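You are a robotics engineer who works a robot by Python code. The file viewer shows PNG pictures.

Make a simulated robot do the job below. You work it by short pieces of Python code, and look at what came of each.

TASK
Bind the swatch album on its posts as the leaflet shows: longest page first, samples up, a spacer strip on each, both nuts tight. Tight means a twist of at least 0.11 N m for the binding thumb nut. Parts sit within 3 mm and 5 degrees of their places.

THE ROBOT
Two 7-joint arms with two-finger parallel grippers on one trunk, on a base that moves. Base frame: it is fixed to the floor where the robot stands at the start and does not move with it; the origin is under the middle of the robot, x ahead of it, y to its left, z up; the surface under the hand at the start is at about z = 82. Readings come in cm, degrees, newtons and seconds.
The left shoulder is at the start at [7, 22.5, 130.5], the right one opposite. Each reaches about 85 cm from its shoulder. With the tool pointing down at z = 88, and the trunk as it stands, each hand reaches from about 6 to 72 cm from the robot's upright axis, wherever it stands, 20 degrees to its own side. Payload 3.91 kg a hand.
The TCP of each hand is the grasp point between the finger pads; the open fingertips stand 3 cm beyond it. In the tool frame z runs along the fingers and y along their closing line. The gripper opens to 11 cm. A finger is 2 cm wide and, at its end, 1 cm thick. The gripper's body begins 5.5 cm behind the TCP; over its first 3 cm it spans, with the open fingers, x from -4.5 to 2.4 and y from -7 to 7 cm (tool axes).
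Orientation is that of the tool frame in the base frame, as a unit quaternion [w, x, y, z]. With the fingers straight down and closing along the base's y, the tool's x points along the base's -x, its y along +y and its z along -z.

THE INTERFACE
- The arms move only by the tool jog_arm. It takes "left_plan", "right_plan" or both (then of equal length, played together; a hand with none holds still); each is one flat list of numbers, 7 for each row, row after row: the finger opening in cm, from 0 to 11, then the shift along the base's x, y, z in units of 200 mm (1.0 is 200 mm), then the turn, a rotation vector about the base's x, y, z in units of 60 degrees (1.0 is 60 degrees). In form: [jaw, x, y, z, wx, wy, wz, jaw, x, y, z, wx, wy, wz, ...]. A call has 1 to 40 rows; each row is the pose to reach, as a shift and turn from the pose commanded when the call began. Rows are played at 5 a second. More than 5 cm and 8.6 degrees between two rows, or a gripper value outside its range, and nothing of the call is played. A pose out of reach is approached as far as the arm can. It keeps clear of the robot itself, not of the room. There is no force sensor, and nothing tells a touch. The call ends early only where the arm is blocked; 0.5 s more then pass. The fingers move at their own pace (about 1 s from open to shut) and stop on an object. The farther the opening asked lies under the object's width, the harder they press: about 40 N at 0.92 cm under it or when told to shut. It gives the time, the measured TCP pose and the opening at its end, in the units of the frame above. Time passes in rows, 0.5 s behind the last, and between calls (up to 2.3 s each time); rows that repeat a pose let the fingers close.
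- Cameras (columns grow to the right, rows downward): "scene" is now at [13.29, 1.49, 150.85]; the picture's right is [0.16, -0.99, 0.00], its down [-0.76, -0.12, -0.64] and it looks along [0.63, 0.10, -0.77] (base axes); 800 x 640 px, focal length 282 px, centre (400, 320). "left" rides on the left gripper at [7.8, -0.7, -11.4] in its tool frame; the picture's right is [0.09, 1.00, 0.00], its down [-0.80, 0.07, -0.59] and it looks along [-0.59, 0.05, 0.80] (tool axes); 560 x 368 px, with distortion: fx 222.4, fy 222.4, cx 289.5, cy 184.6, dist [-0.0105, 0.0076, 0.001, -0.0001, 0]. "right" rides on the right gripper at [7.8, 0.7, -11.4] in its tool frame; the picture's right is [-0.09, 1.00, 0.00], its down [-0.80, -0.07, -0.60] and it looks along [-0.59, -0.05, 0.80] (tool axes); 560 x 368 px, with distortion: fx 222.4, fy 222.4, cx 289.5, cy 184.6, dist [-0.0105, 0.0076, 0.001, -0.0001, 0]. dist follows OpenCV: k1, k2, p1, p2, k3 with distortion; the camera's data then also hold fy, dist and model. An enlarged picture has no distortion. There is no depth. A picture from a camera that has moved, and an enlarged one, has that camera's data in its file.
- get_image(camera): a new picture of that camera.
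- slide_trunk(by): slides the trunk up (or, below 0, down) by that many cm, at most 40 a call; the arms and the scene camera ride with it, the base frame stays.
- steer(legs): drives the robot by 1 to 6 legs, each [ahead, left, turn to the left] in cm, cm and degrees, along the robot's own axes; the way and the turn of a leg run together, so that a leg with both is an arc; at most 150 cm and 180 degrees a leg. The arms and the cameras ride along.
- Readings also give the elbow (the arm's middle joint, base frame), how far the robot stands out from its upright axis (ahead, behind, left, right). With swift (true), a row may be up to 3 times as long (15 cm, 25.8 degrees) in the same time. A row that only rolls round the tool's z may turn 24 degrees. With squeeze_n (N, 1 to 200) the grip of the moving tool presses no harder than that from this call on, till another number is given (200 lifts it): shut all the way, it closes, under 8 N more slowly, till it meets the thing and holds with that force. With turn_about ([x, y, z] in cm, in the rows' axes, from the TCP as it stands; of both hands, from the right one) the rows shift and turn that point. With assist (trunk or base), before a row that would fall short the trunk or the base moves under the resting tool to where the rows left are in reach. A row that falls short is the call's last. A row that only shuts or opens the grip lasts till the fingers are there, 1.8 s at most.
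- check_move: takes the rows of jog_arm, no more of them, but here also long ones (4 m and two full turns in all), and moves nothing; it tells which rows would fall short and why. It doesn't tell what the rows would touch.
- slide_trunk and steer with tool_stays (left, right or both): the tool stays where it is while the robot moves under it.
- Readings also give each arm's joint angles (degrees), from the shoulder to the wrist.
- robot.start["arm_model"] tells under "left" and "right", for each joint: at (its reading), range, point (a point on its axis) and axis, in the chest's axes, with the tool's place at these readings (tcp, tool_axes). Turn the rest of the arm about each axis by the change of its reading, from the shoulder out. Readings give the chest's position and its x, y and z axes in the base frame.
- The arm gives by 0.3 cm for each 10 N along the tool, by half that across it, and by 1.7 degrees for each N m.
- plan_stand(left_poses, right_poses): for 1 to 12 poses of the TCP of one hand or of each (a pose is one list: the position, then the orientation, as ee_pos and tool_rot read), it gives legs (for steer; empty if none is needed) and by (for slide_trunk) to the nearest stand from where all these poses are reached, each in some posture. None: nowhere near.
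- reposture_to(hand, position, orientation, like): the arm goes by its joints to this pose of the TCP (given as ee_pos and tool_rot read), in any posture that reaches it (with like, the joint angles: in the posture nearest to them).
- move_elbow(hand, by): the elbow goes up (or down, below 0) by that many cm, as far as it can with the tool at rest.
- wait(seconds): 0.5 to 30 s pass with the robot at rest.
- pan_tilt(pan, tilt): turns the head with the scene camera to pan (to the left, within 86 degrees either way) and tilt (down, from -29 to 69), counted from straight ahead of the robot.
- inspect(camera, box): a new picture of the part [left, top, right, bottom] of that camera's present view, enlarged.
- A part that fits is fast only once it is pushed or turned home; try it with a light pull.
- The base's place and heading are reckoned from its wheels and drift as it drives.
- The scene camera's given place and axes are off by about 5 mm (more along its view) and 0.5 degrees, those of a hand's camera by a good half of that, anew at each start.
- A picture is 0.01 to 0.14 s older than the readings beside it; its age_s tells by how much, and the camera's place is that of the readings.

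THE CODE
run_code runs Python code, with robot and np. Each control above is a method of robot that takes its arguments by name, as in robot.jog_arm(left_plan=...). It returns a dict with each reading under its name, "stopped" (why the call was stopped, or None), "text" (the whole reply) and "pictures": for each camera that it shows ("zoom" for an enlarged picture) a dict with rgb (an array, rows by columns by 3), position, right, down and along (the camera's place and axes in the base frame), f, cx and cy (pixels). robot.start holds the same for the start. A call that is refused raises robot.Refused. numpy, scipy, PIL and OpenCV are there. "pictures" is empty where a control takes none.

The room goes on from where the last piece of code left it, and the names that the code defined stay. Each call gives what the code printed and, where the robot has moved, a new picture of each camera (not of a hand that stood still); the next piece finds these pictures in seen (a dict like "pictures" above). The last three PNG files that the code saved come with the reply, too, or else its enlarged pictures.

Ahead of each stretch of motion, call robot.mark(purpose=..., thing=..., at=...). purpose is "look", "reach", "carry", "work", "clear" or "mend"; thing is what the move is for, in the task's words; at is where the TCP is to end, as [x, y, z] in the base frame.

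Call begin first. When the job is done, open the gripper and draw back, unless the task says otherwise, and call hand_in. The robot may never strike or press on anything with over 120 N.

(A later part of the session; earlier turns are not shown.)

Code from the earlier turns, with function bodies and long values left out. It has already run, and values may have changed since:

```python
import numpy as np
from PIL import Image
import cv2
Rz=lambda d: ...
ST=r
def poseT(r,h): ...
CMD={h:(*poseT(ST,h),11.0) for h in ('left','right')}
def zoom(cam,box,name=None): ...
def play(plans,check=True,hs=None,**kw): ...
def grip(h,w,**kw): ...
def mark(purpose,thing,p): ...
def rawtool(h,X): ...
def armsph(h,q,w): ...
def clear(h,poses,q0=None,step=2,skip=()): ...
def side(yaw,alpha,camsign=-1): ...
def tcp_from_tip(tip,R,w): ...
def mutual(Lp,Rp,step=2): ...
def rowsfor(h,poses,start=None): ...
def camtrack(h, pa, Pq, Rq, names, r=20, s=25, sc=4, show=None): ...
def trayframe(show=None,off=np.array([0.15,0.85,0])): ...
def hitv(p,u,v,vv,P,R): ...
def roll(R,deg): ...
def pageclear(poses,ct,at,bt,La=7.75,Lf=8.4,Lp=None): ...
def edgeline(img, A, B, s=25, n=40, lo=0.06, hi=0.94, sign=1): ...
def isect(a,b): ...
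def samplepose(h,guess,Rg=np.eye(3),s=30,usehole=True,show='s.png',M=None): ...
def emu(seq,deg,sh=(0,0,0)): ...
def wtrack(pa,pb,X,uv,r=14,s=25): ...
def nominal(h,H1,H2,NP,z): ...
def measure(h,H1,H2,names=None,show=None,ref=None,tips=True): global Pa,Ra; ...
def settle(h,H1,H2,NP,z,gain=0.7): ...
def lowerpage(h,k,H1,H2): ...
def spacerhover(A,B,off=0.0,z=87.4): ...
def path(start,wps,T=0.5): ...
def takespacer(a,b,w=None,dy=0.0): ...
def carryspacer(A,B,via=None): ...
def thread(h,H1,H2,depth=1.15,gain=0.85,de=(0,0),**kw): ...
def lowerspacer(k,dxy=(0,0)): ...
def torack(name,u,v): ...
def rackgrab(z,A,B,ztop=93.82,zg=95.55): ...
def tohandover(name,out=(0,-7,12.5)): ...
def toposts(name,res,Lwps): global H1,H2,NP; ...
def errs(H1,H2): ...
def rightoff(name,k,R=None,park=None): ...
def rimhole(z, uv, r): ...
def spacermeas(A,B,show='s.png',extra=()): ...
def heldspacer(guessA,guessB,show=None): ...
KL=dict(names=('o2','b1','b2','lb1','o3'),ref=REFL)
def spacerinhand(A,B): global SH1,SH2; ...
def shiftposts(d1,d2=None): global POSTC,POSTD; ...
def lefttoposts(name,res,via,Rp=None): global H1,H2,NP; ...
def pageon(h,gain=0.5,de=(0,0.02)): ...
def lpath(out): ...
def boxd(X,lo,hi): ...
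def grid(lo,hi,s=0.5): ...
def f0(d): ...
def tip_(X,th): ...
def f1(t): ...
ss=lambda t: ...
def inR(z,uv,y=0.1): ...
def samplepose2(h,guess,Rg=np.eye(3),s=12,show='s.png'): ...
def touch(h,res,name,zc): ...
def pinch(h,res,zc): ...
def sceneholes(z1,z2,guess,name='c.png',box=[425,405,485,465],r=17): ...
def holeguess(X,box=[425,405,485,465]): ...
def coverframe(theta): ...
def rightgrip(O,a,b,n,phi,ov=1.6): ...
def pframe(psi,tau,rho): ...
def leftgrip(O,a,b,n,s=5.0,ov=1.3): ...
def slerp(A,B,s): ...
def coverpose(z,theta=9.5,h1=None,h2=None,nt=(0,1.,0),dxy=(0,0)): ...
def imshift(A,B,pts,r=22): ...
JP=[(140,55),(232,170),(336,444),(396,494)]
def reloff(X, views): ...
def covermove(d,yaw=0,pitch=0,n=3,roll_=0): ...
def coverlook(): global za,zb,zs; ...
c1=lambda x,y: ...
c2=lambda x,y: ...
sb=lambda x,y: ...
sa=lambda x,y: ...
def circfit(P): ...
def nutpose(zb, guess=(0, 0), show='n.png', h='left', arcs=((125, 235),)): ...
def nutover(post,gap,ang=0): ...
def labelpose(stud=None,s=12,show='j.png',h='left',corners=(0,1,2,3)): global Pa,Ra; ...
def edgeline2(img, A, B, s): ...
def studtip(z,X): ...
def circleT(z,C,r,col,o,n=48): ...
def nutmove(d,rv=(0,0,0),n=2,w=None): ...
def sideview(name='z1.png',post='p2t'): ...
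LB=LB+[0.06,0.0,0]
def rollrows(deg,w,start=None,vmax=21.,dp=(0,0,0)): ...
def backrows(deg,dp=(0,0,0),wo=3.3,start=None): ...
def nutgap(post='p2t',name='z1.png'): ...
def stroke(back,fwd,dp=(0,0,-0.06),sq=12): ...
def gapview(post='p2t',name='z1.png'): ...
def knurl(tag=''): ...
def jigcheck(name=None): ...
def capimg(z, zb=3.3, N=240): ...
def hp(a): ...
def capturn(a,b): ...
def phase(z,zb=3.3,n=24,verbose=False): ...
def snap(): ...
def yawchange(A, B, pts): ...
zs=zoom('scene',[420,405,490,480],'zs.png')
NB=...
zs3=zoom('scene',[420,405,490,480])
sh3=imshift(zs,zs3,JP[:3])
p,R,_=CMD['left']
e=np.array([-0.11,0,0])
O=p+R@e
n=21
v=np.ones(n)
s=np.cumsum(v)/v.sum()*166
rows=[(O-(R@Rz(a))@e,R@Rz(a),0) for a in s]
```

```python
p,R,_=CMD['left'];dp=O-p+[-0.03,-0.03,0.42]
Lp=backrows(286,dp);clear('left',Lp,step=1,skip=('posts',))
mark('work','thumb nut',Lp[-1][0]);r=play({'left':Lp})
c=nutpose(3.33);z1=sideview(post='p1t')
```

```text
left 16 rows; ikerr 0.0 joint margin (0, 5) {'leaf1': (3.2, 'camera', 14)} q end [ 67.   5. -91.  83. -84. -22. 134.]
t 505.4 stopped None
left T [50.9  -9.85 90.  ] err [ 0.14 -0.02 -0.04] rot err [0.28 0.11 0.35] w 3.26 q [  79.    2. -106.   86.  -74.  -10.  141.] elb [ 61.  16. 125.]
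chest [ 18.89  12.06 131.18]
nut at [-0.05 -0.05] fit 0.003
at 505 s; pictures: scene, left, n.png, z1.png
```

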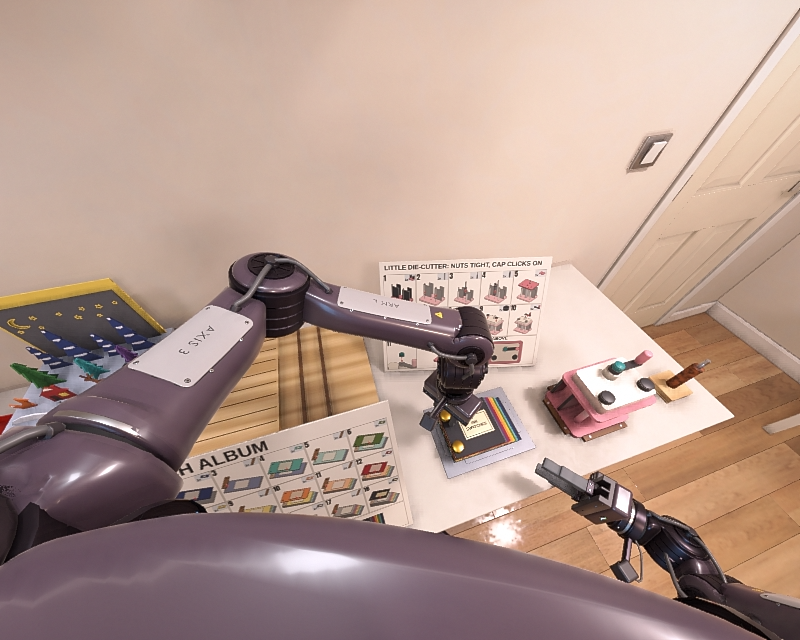

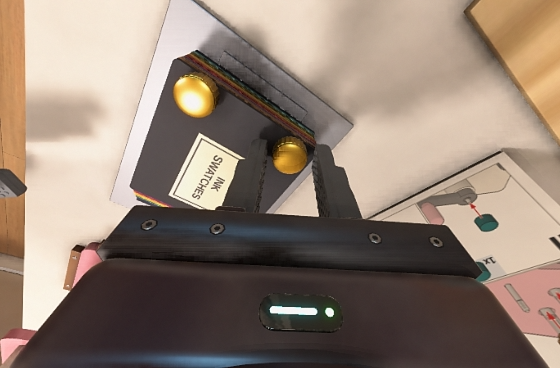

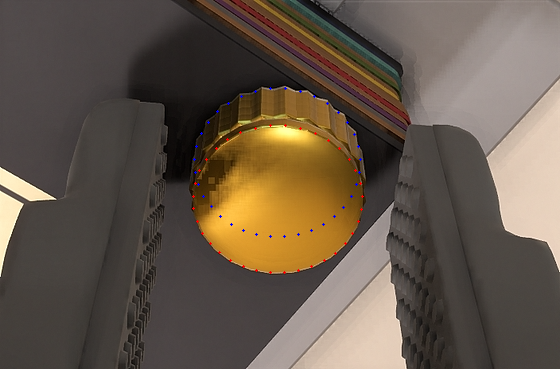

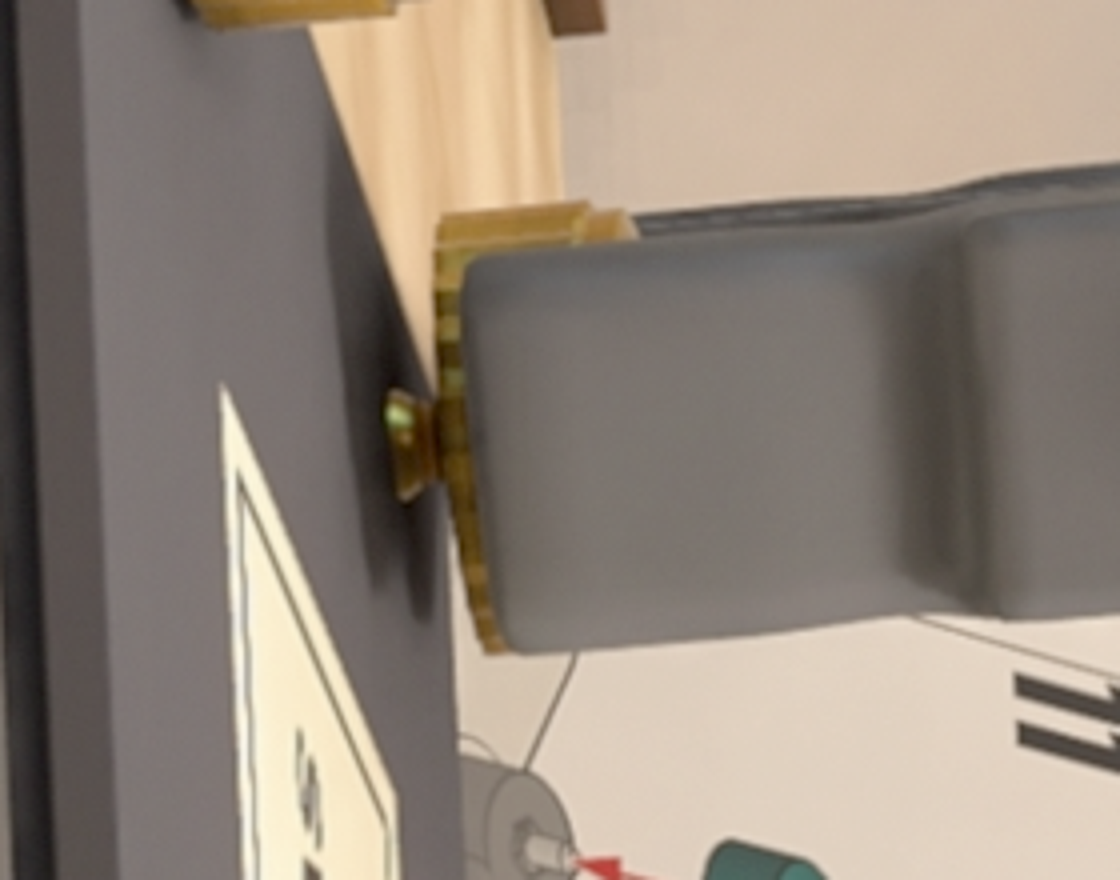

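```python
p,R,_=CMD['left'];mark('work','thumb nut',p)
r=play({'left':[(p,R,0)]+rollrows(290,0,start=(p,R,0),vmax=22)},squeeze_n=12)
if r and not r['stopped']: r=stroke(290,290,(0,0,-0.1))
c=nutpose(3.3,arcs=((140,220),),show=None);z1=sideview(post='p1t')
```

```text
t 509.8 stopped None
left T [50.88 -9.94 90.02] err [ 0.12 -0.1  -0.02] rot err [ 0.01 -0.27  0.01] w 2.28 q [  99.   -8. -129.   92.  -50.    7. -134.] elb [ 58.  11. 135.]
chest [ 18.88  11.9  131.25]
t 518.0 stopped None
left T [50.84 -9.74 89.71] err [ 0.07  0.09 -0.23] rot err [-0.1  -0.28  0.01] w 2.28 q [  98.   -7. -128.   91.  -51.    6. -136.] elb [ 59.  12. 134.]
chest [ 18.79  11.95 131.24]
nut at [-0.03 -0.01] fit 0.004
at 518 s; pictures: scene, left, z1.png
```

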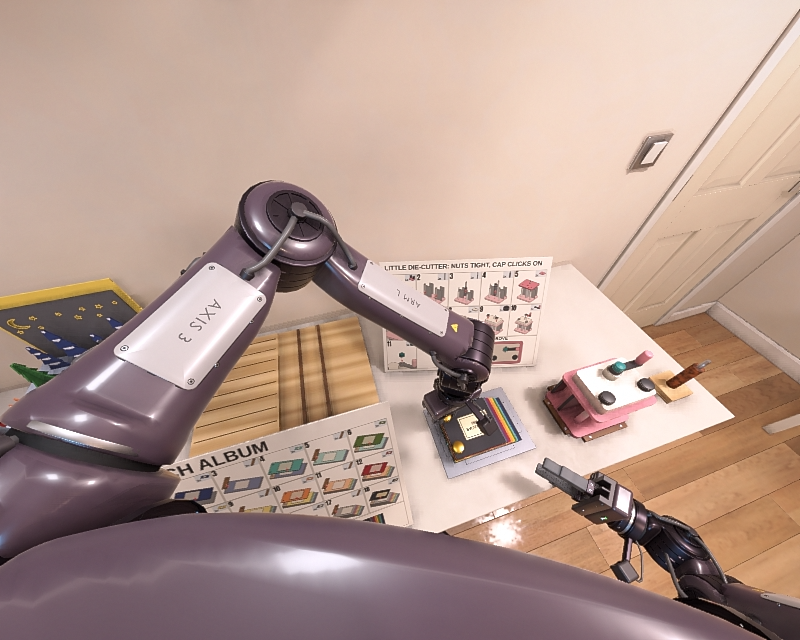

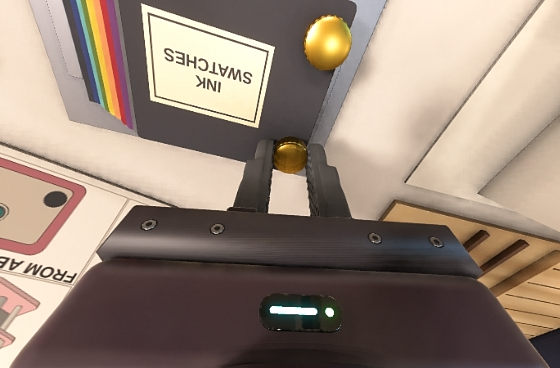

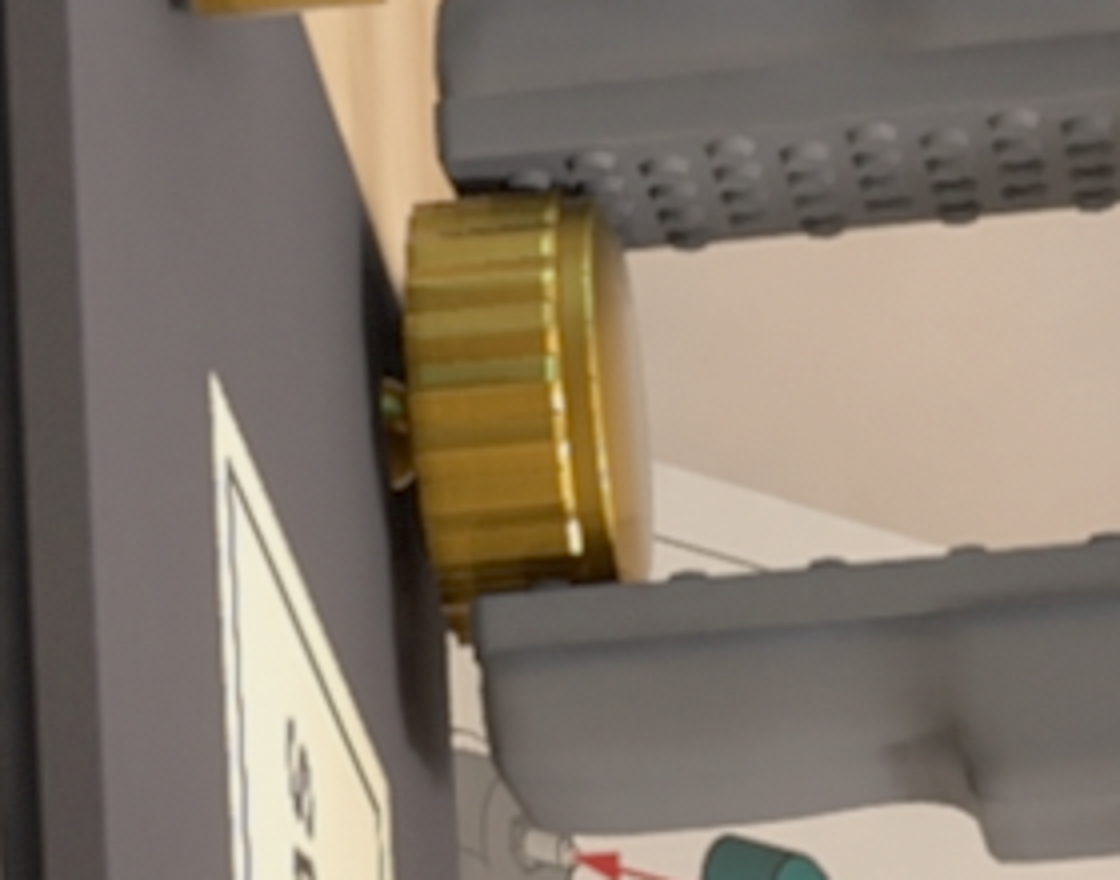

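```python
for i in range(2):
    r=stroke(290,290,(0,0,-0.06))
    if r is None or r['stopped']: break
c=nutpose(3.3,arcs=((140,220),),show=None);z1=sideview(post='p1t')
```

```text
t 526.5 stopped None
left T [50.86 -9.75 89.67] err [ 0.09  0.08 -0.21] rot err [ 0.01 -0.27 -0.24] w 2.28 q [  99.   -8. -129.   91.  -50.    7. -135.] elb [ 59.  11. 134.]
chest [ 18.79  11.85 131.16]
t 535.7 stopped None
left T [50.96 -9.88 89.85] err [ 0.19 -0.04  0.03] rot err [ 0.01 -0.04  0.01] w 2.29 q [  97.   -7. -127.   91.  -52.    6. -136.] elb [ 59.  12. 133.]
chest [ 18.76  11.8  131.37]
nut at [-0.12 -0.01] fit 0.003
at 536 s; pictures: scene, z1.png
```

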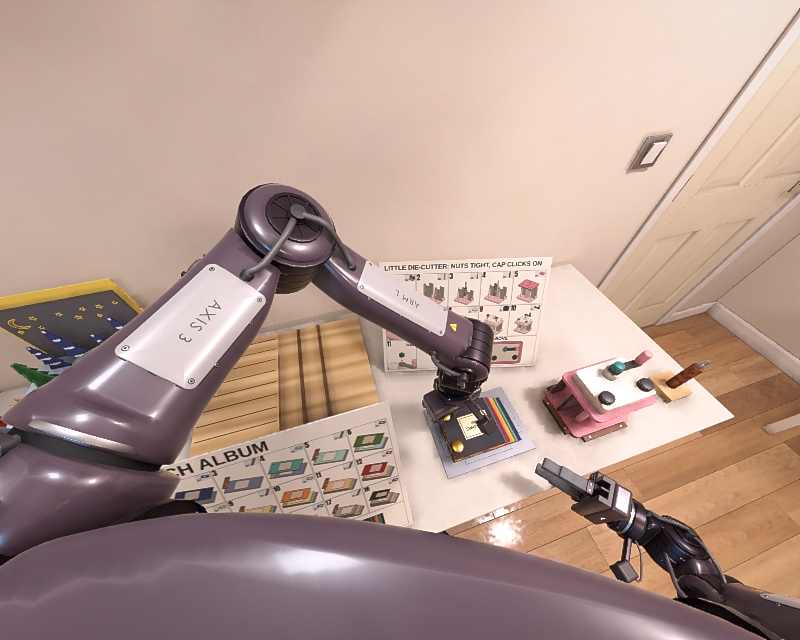

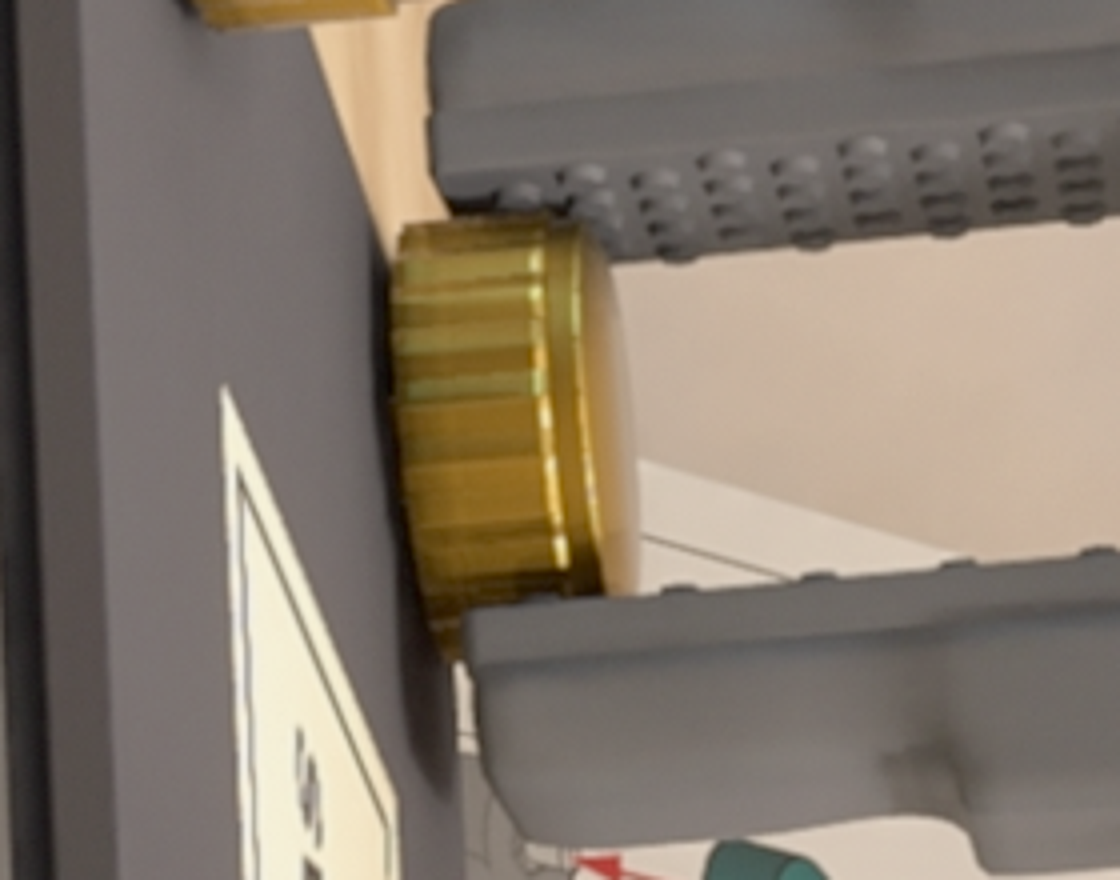

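```python
KN=[]
B=backrows(290,(0,0,-0.12));p,R,_=B[-1];mark('work','thumb nut',p)
r=play({'left':B+[(p,R,0)]},squeeze_n=15);knurl('0');print(phase(KN[-1][1]))
r=play({'left':rollrows(157.5,0)});knurl('157');print(phase(KN[-1][1]));z1=sideview(post='p1t')
```

```text
t 541.5 stopped None
left T [50.98 -9.88 89.83] err [ 0.21 -0.05  0.13] rot err [ 0.09 -0.18  0.3 ] w 2.42 q [  78.    2. -105.   86.  -74.  -12.  140.] elb [ 61.  16. 124.]
chest [ 18.79  12.01 131.31]
(0.1, 0.013)
t 544.4 stopped None
left T [50.92 -9.9  89.65] err [ 0.15 -0.07 -0.05] rot err [ 0.34 -0.09  0.1 ] w 2.39 q [  96.   -7. -127.   90.  -52.    6.   -4.] elb [ 59.  12. 133.]
chest [ 18.7   11.9  131.31]
(-3.3, 0.021)
at 544 s; pictures: scene, left, k.png, z1.png
```

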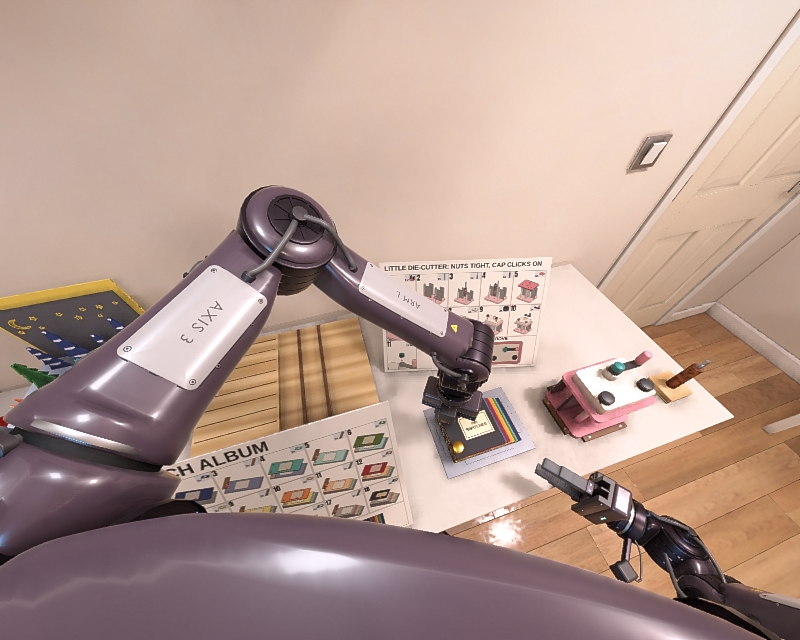

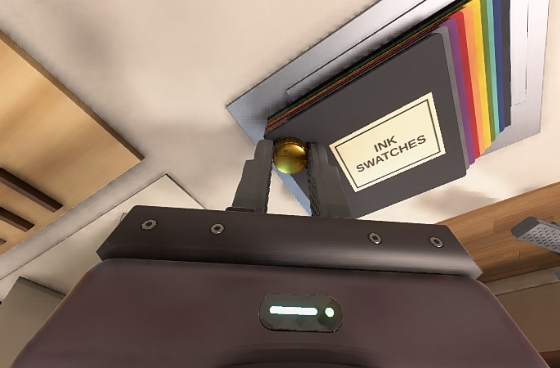

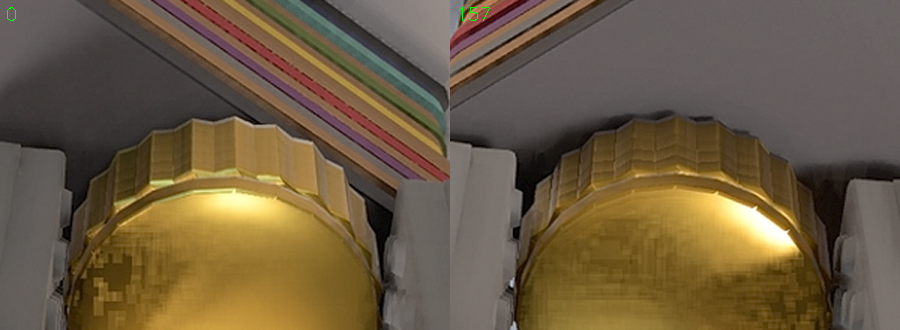

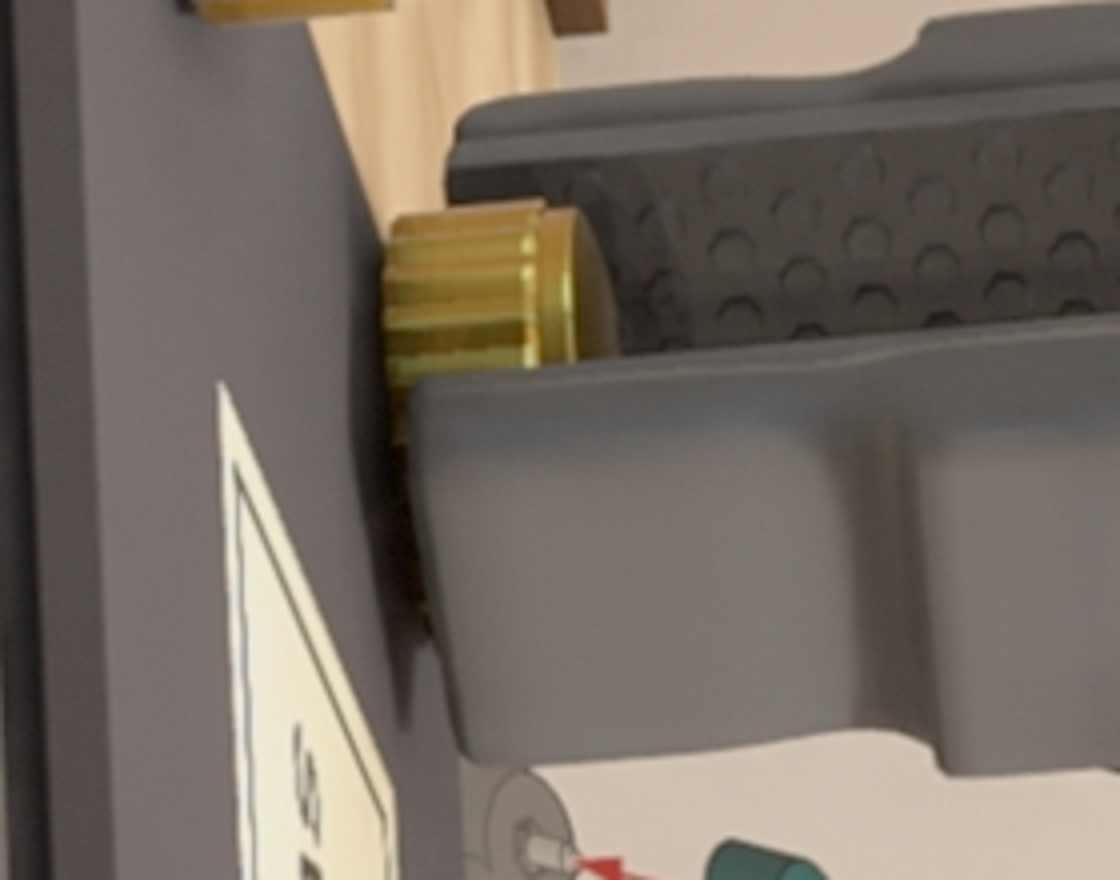

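```python
r=play({'left':rollrows(37.5,0,vmax=12)});knurl('195');print(phase(KN[-1][1]))
```

```text
t 545.8 stopped None
left T [50.93 -9.86 89.66] err [ 0.17 -0.03 -0.04] rot err [ 0.19 -0.17  0.15] w 2.34 q [  97.   -8. -128.   91.  -51.    6.  -40.] elb [ 59.  11. 134.]
chest [ 18.7   11.95 131.26]
(3.7, 0.02)
at 546 s; pictures: scene, left, k.png
```

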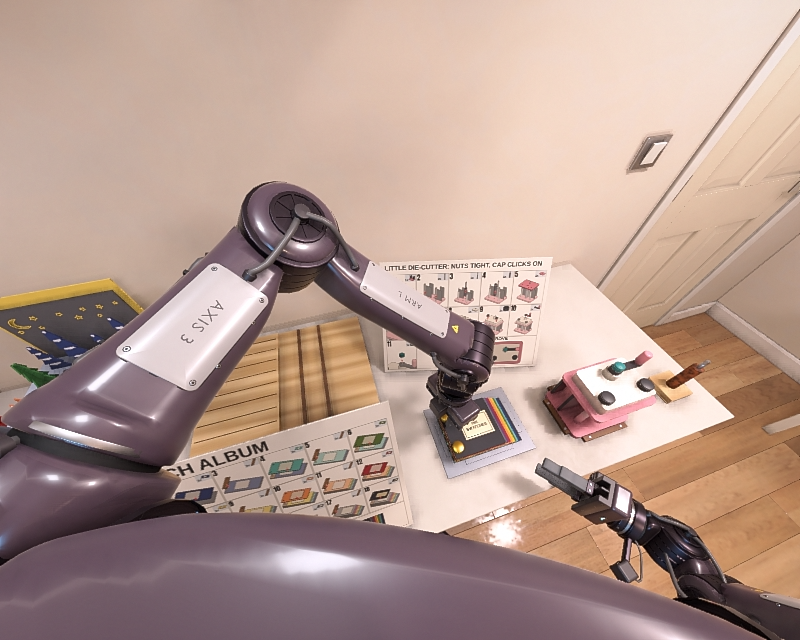

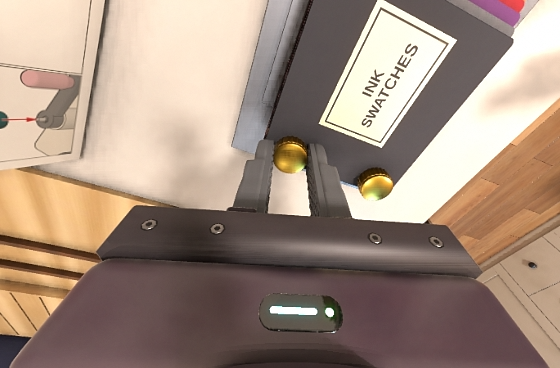

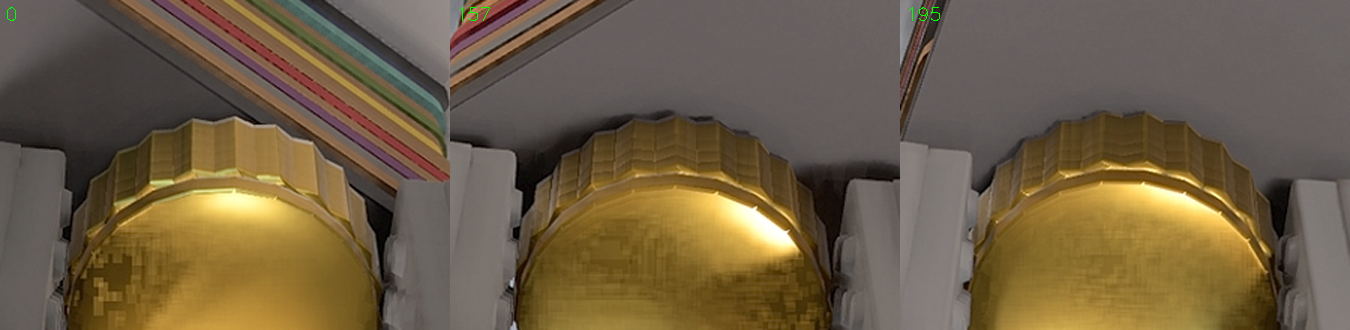

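```python
p,R,_=CMD['left'];mark('work','thumb nut',p)
r=play({'left':[(p,R,0),(p,R@Rz(5),0),(p,R@Rz(10),0)]},squeeze_n=20);knurl('+10');print(phase(KN[-1][1]))
S0=snap()
```

```text
t 547.2 stopped None
left T [50.94 -9.88 89.66] err [ 0.17 -0.05 -0.04] rot err [ 0.07 -0.27  0.31] w 2.33 q [  97.   -7. -127.   91.  -52.    6.  -51.] elb [ 59.  12. 134.]
chest [ 18.75  11.83 131.16]
(1.6, 0.02)
at 547 s; pictures: scene, left, k.png
```

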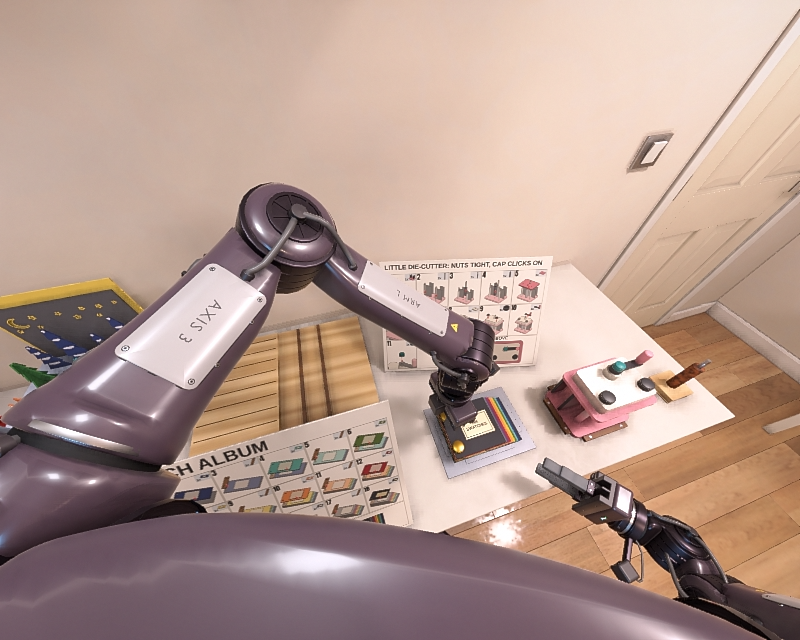

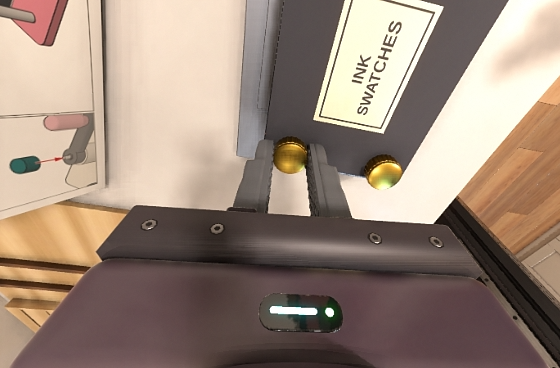

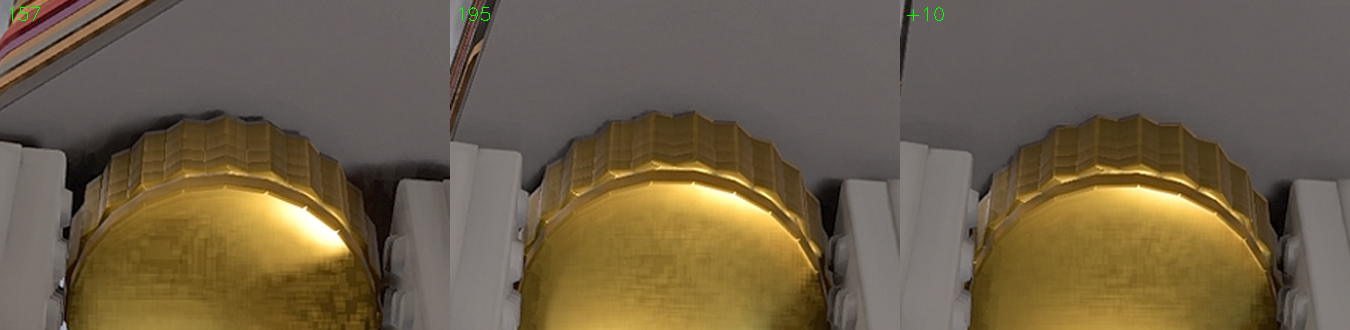

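```python
p,R,_=CMD['left']
r=play({'left':[(p,R@Rz(5),0),(p,R@Rz(10),0)]});knurl('+20');print(phase(KN[-1][1]))
S0=snap()
```

```text
t 548.0 stopped None
left T [50.94 -9.94 89.66] err [ 0.18 -0.11 -0.04] rot err [ 0.27 -0.22  0.48] w 2.38 q [  98.   -8. -129.   91.  -50.    7.  -59.] elb [ 59.  11. 134.]
chest [ 18.74  11.79 131.16]
(-5.7, 0.02)
at 548 s; pictures: scene, left, k.png
```

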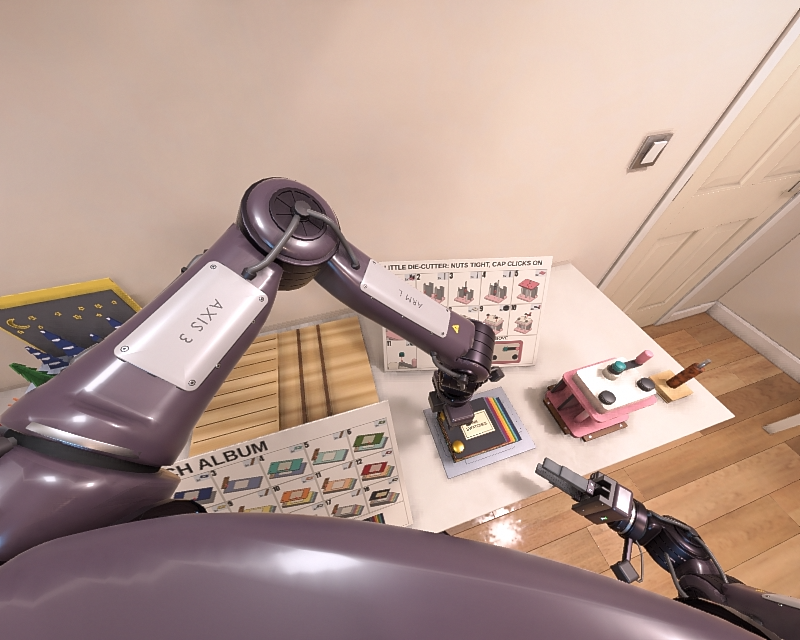

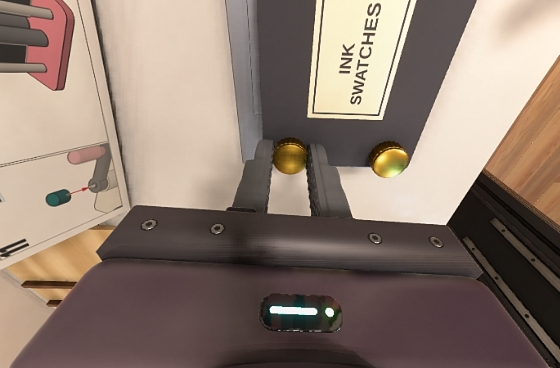

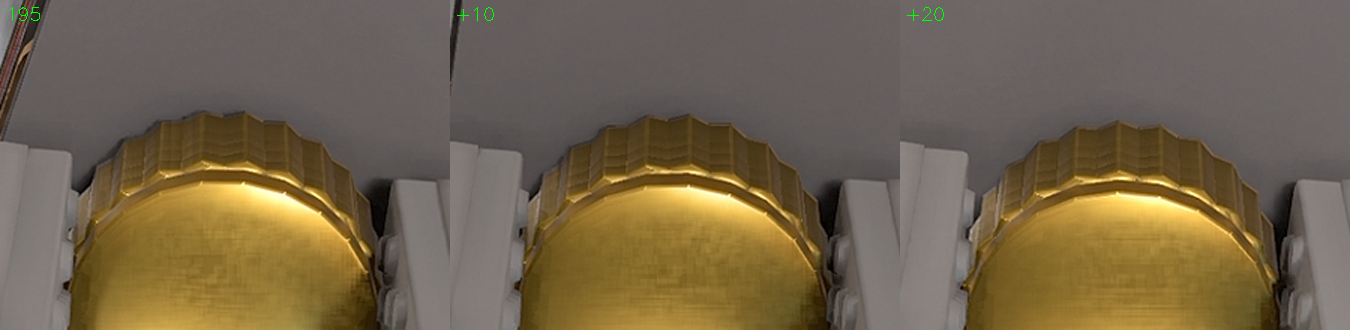

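```python
mark('clear','thumb nut',CMD['left'][0]+[0,0,6]);grip('left',3.8);S1=snap()
JC2=[list(x) for x in LB]+[[56.0,-6.2,82.3],[53.59,3.32,82.3],[64.5,-10,84],[66,-8,86],[63,-20,85],[65,-25,92],[68,-12,90],[64,-15,84]]
yawchange(S0,S1,JC2);print(S0['q'],S1['q']);knurl('open');print(phase(KN[-1][1]))
```

```text
t 548.9 stopped None
left T [50.99 -9.92 89.59] err [ 0.22 -0.09 -0.11] rot err [ 0.43 -0.24 -0.17] w 3.77 q [  98.   -8. -129.   91.  -50.    7.  -60.] elb [ 58.  11. 134.]
chest [ 18.72  11.8  131.16]
points 7 tool moved [ 0.01  0.08  0.98 -0.05] (x,y cm; clockwise deg; z) res 24.95
[  98.4   -8.  -128.9   91.   -50.2    7.1  -59.4] [  98.5   -8.1 -129.    91.   -50.2    7.3  -59.9]
(-7.0, 0.02)
at 549 s; pictures: scene, left, k.png
```

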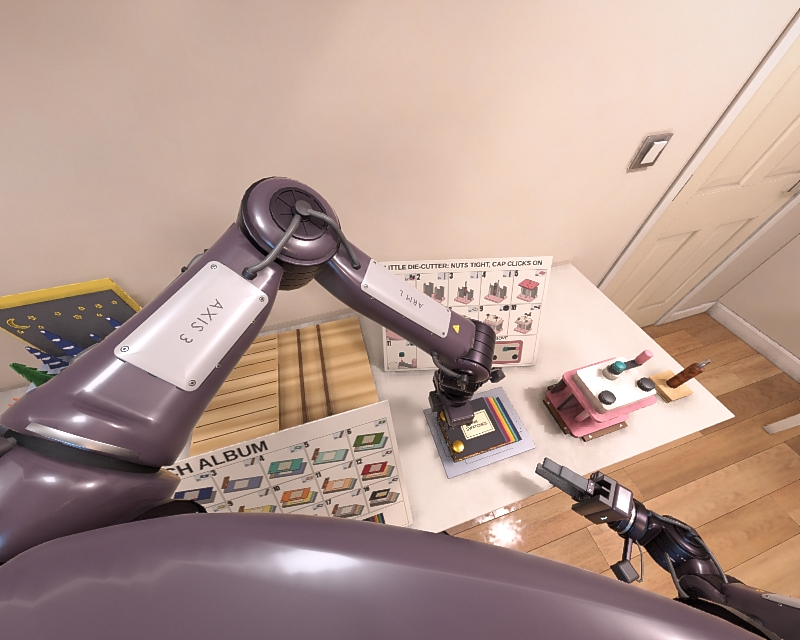

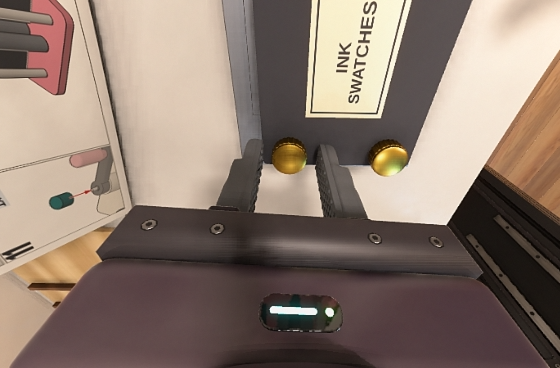

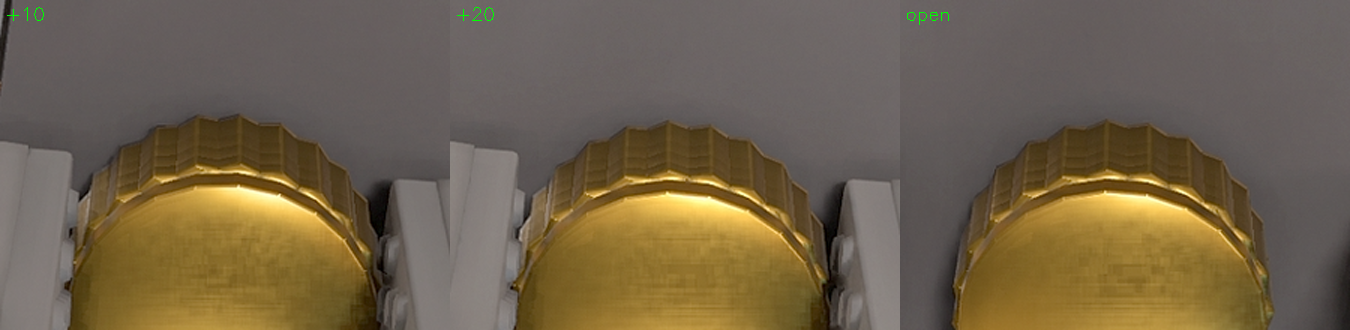

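```python
pc=CMD['left'][0];pe=np.array([57,-8,104.]);mark('clear','swatch album',pe)
Lp=path(CMD['left'],[(pc+[0,0,4.5],None,3.8,9),(pe,None,6,14)])
pr,Rr_,_=CMD['right'];Rp=path(CMD['right'],[(pr-Rr_[:,2]*4+[0,0,3],None,6,5)])
clear('left',Lp,skip=('posts',));clear('right',Rp);mutual(Lp,Rp)
r=play({'left':Lp,'right':Rp})
zoom('scene',[420,385,535,480],'f1.png')
P,R=poseT(ST,'right')[:2];uv=np.array([rawtool('right',R.T@(np.array(X)-P)) for X in ([42,-8,82],[42,-8,89],[53,-8,89],[42,-26,82],[53,-22,88])]);lo=uv.min(0)-6;hi=uv.max(0)+6
zr=zoom('right',[max(0,lo[0]),max(0,lo[1]),hi[0],min(hi[1],150)])
Image.fromarray(np.rot90(np.asarray(zr['rgb']))).resize((736,1120),Image.BICUBIC).save('f2.png')
zoom('scene',[90,425,420,530],'f3.png');
```

```text
left 10 rows; ikerr 0.0 joint margin (16, 2) {} q end [ 117.    6. -122.  100.  -57.   21.  -66.]
right 8 rows; ikerr 0.0 joint margin (16, 7) {'cutter': (4.4, 'box', 0)} q end [  27.   81. -110.   93.   61.   57.  156.]
arm to arm (17.6, 'body', 'finger', 0)
t 551.3 stopped None
left T [ 57.01  -8.1  103.89] err [ 0.01 -0.1  -0.11] rot err [ 0.2  -0.13 -0.01] w 5.93 q [ 116.    5. -122.   99.  -58.   21.  -65.] elb [ 60.  18. 144.]
right T [ 29.53 -27.47  93.37] err [-0.32 -0.01  0.21] rot err [ 0.18 -0.36 -0.31] w 5.97 q [  24.   80. -108.   91.   64.   58.  157.] elb [  4. -38. 125.]
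chest [ 18.74  11.88 131.55]
at 551 s; pictures: scene, right, left, f1.png, f2.png, f3.png
```

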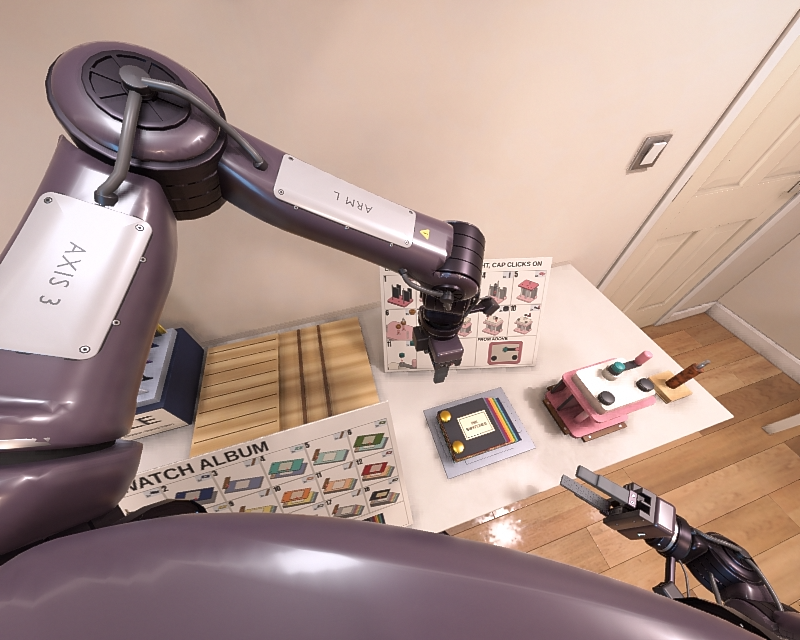

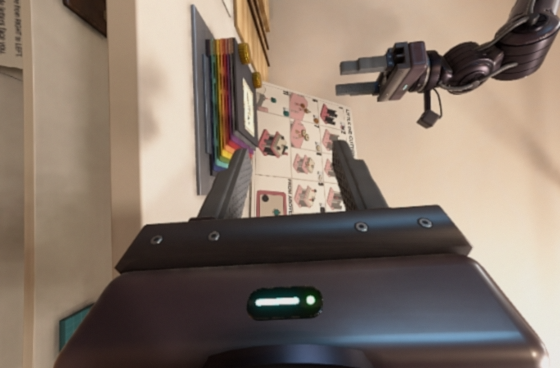

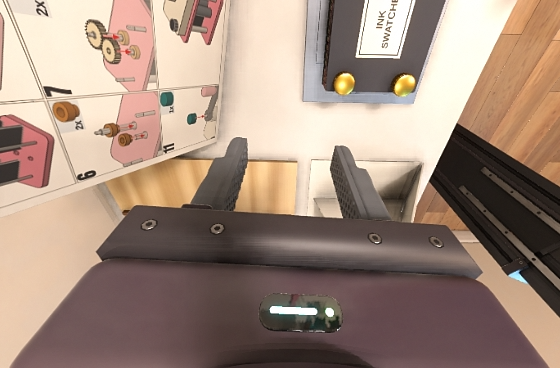

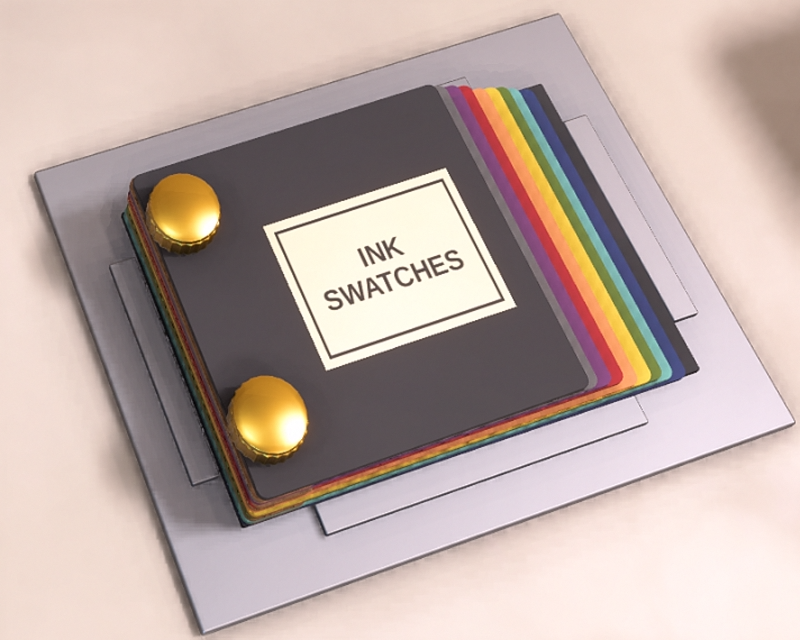

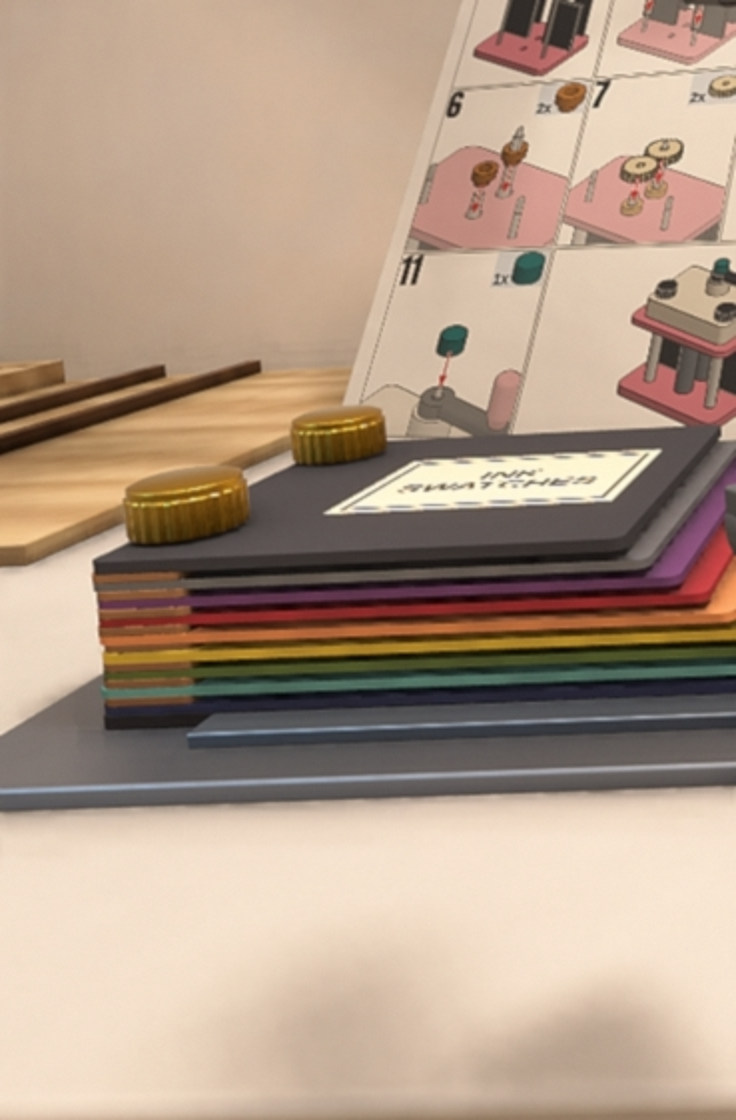

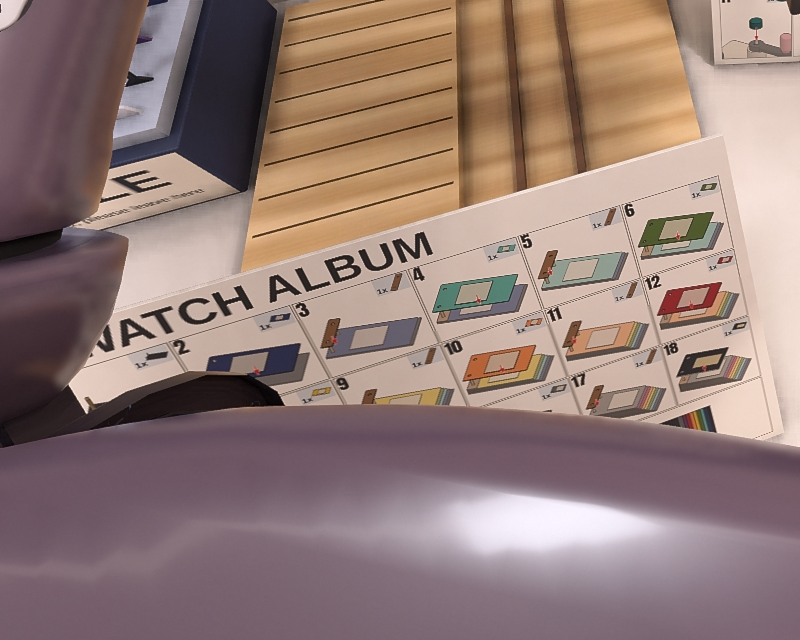

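Request:
hand_in()

```text
Handed in.
```

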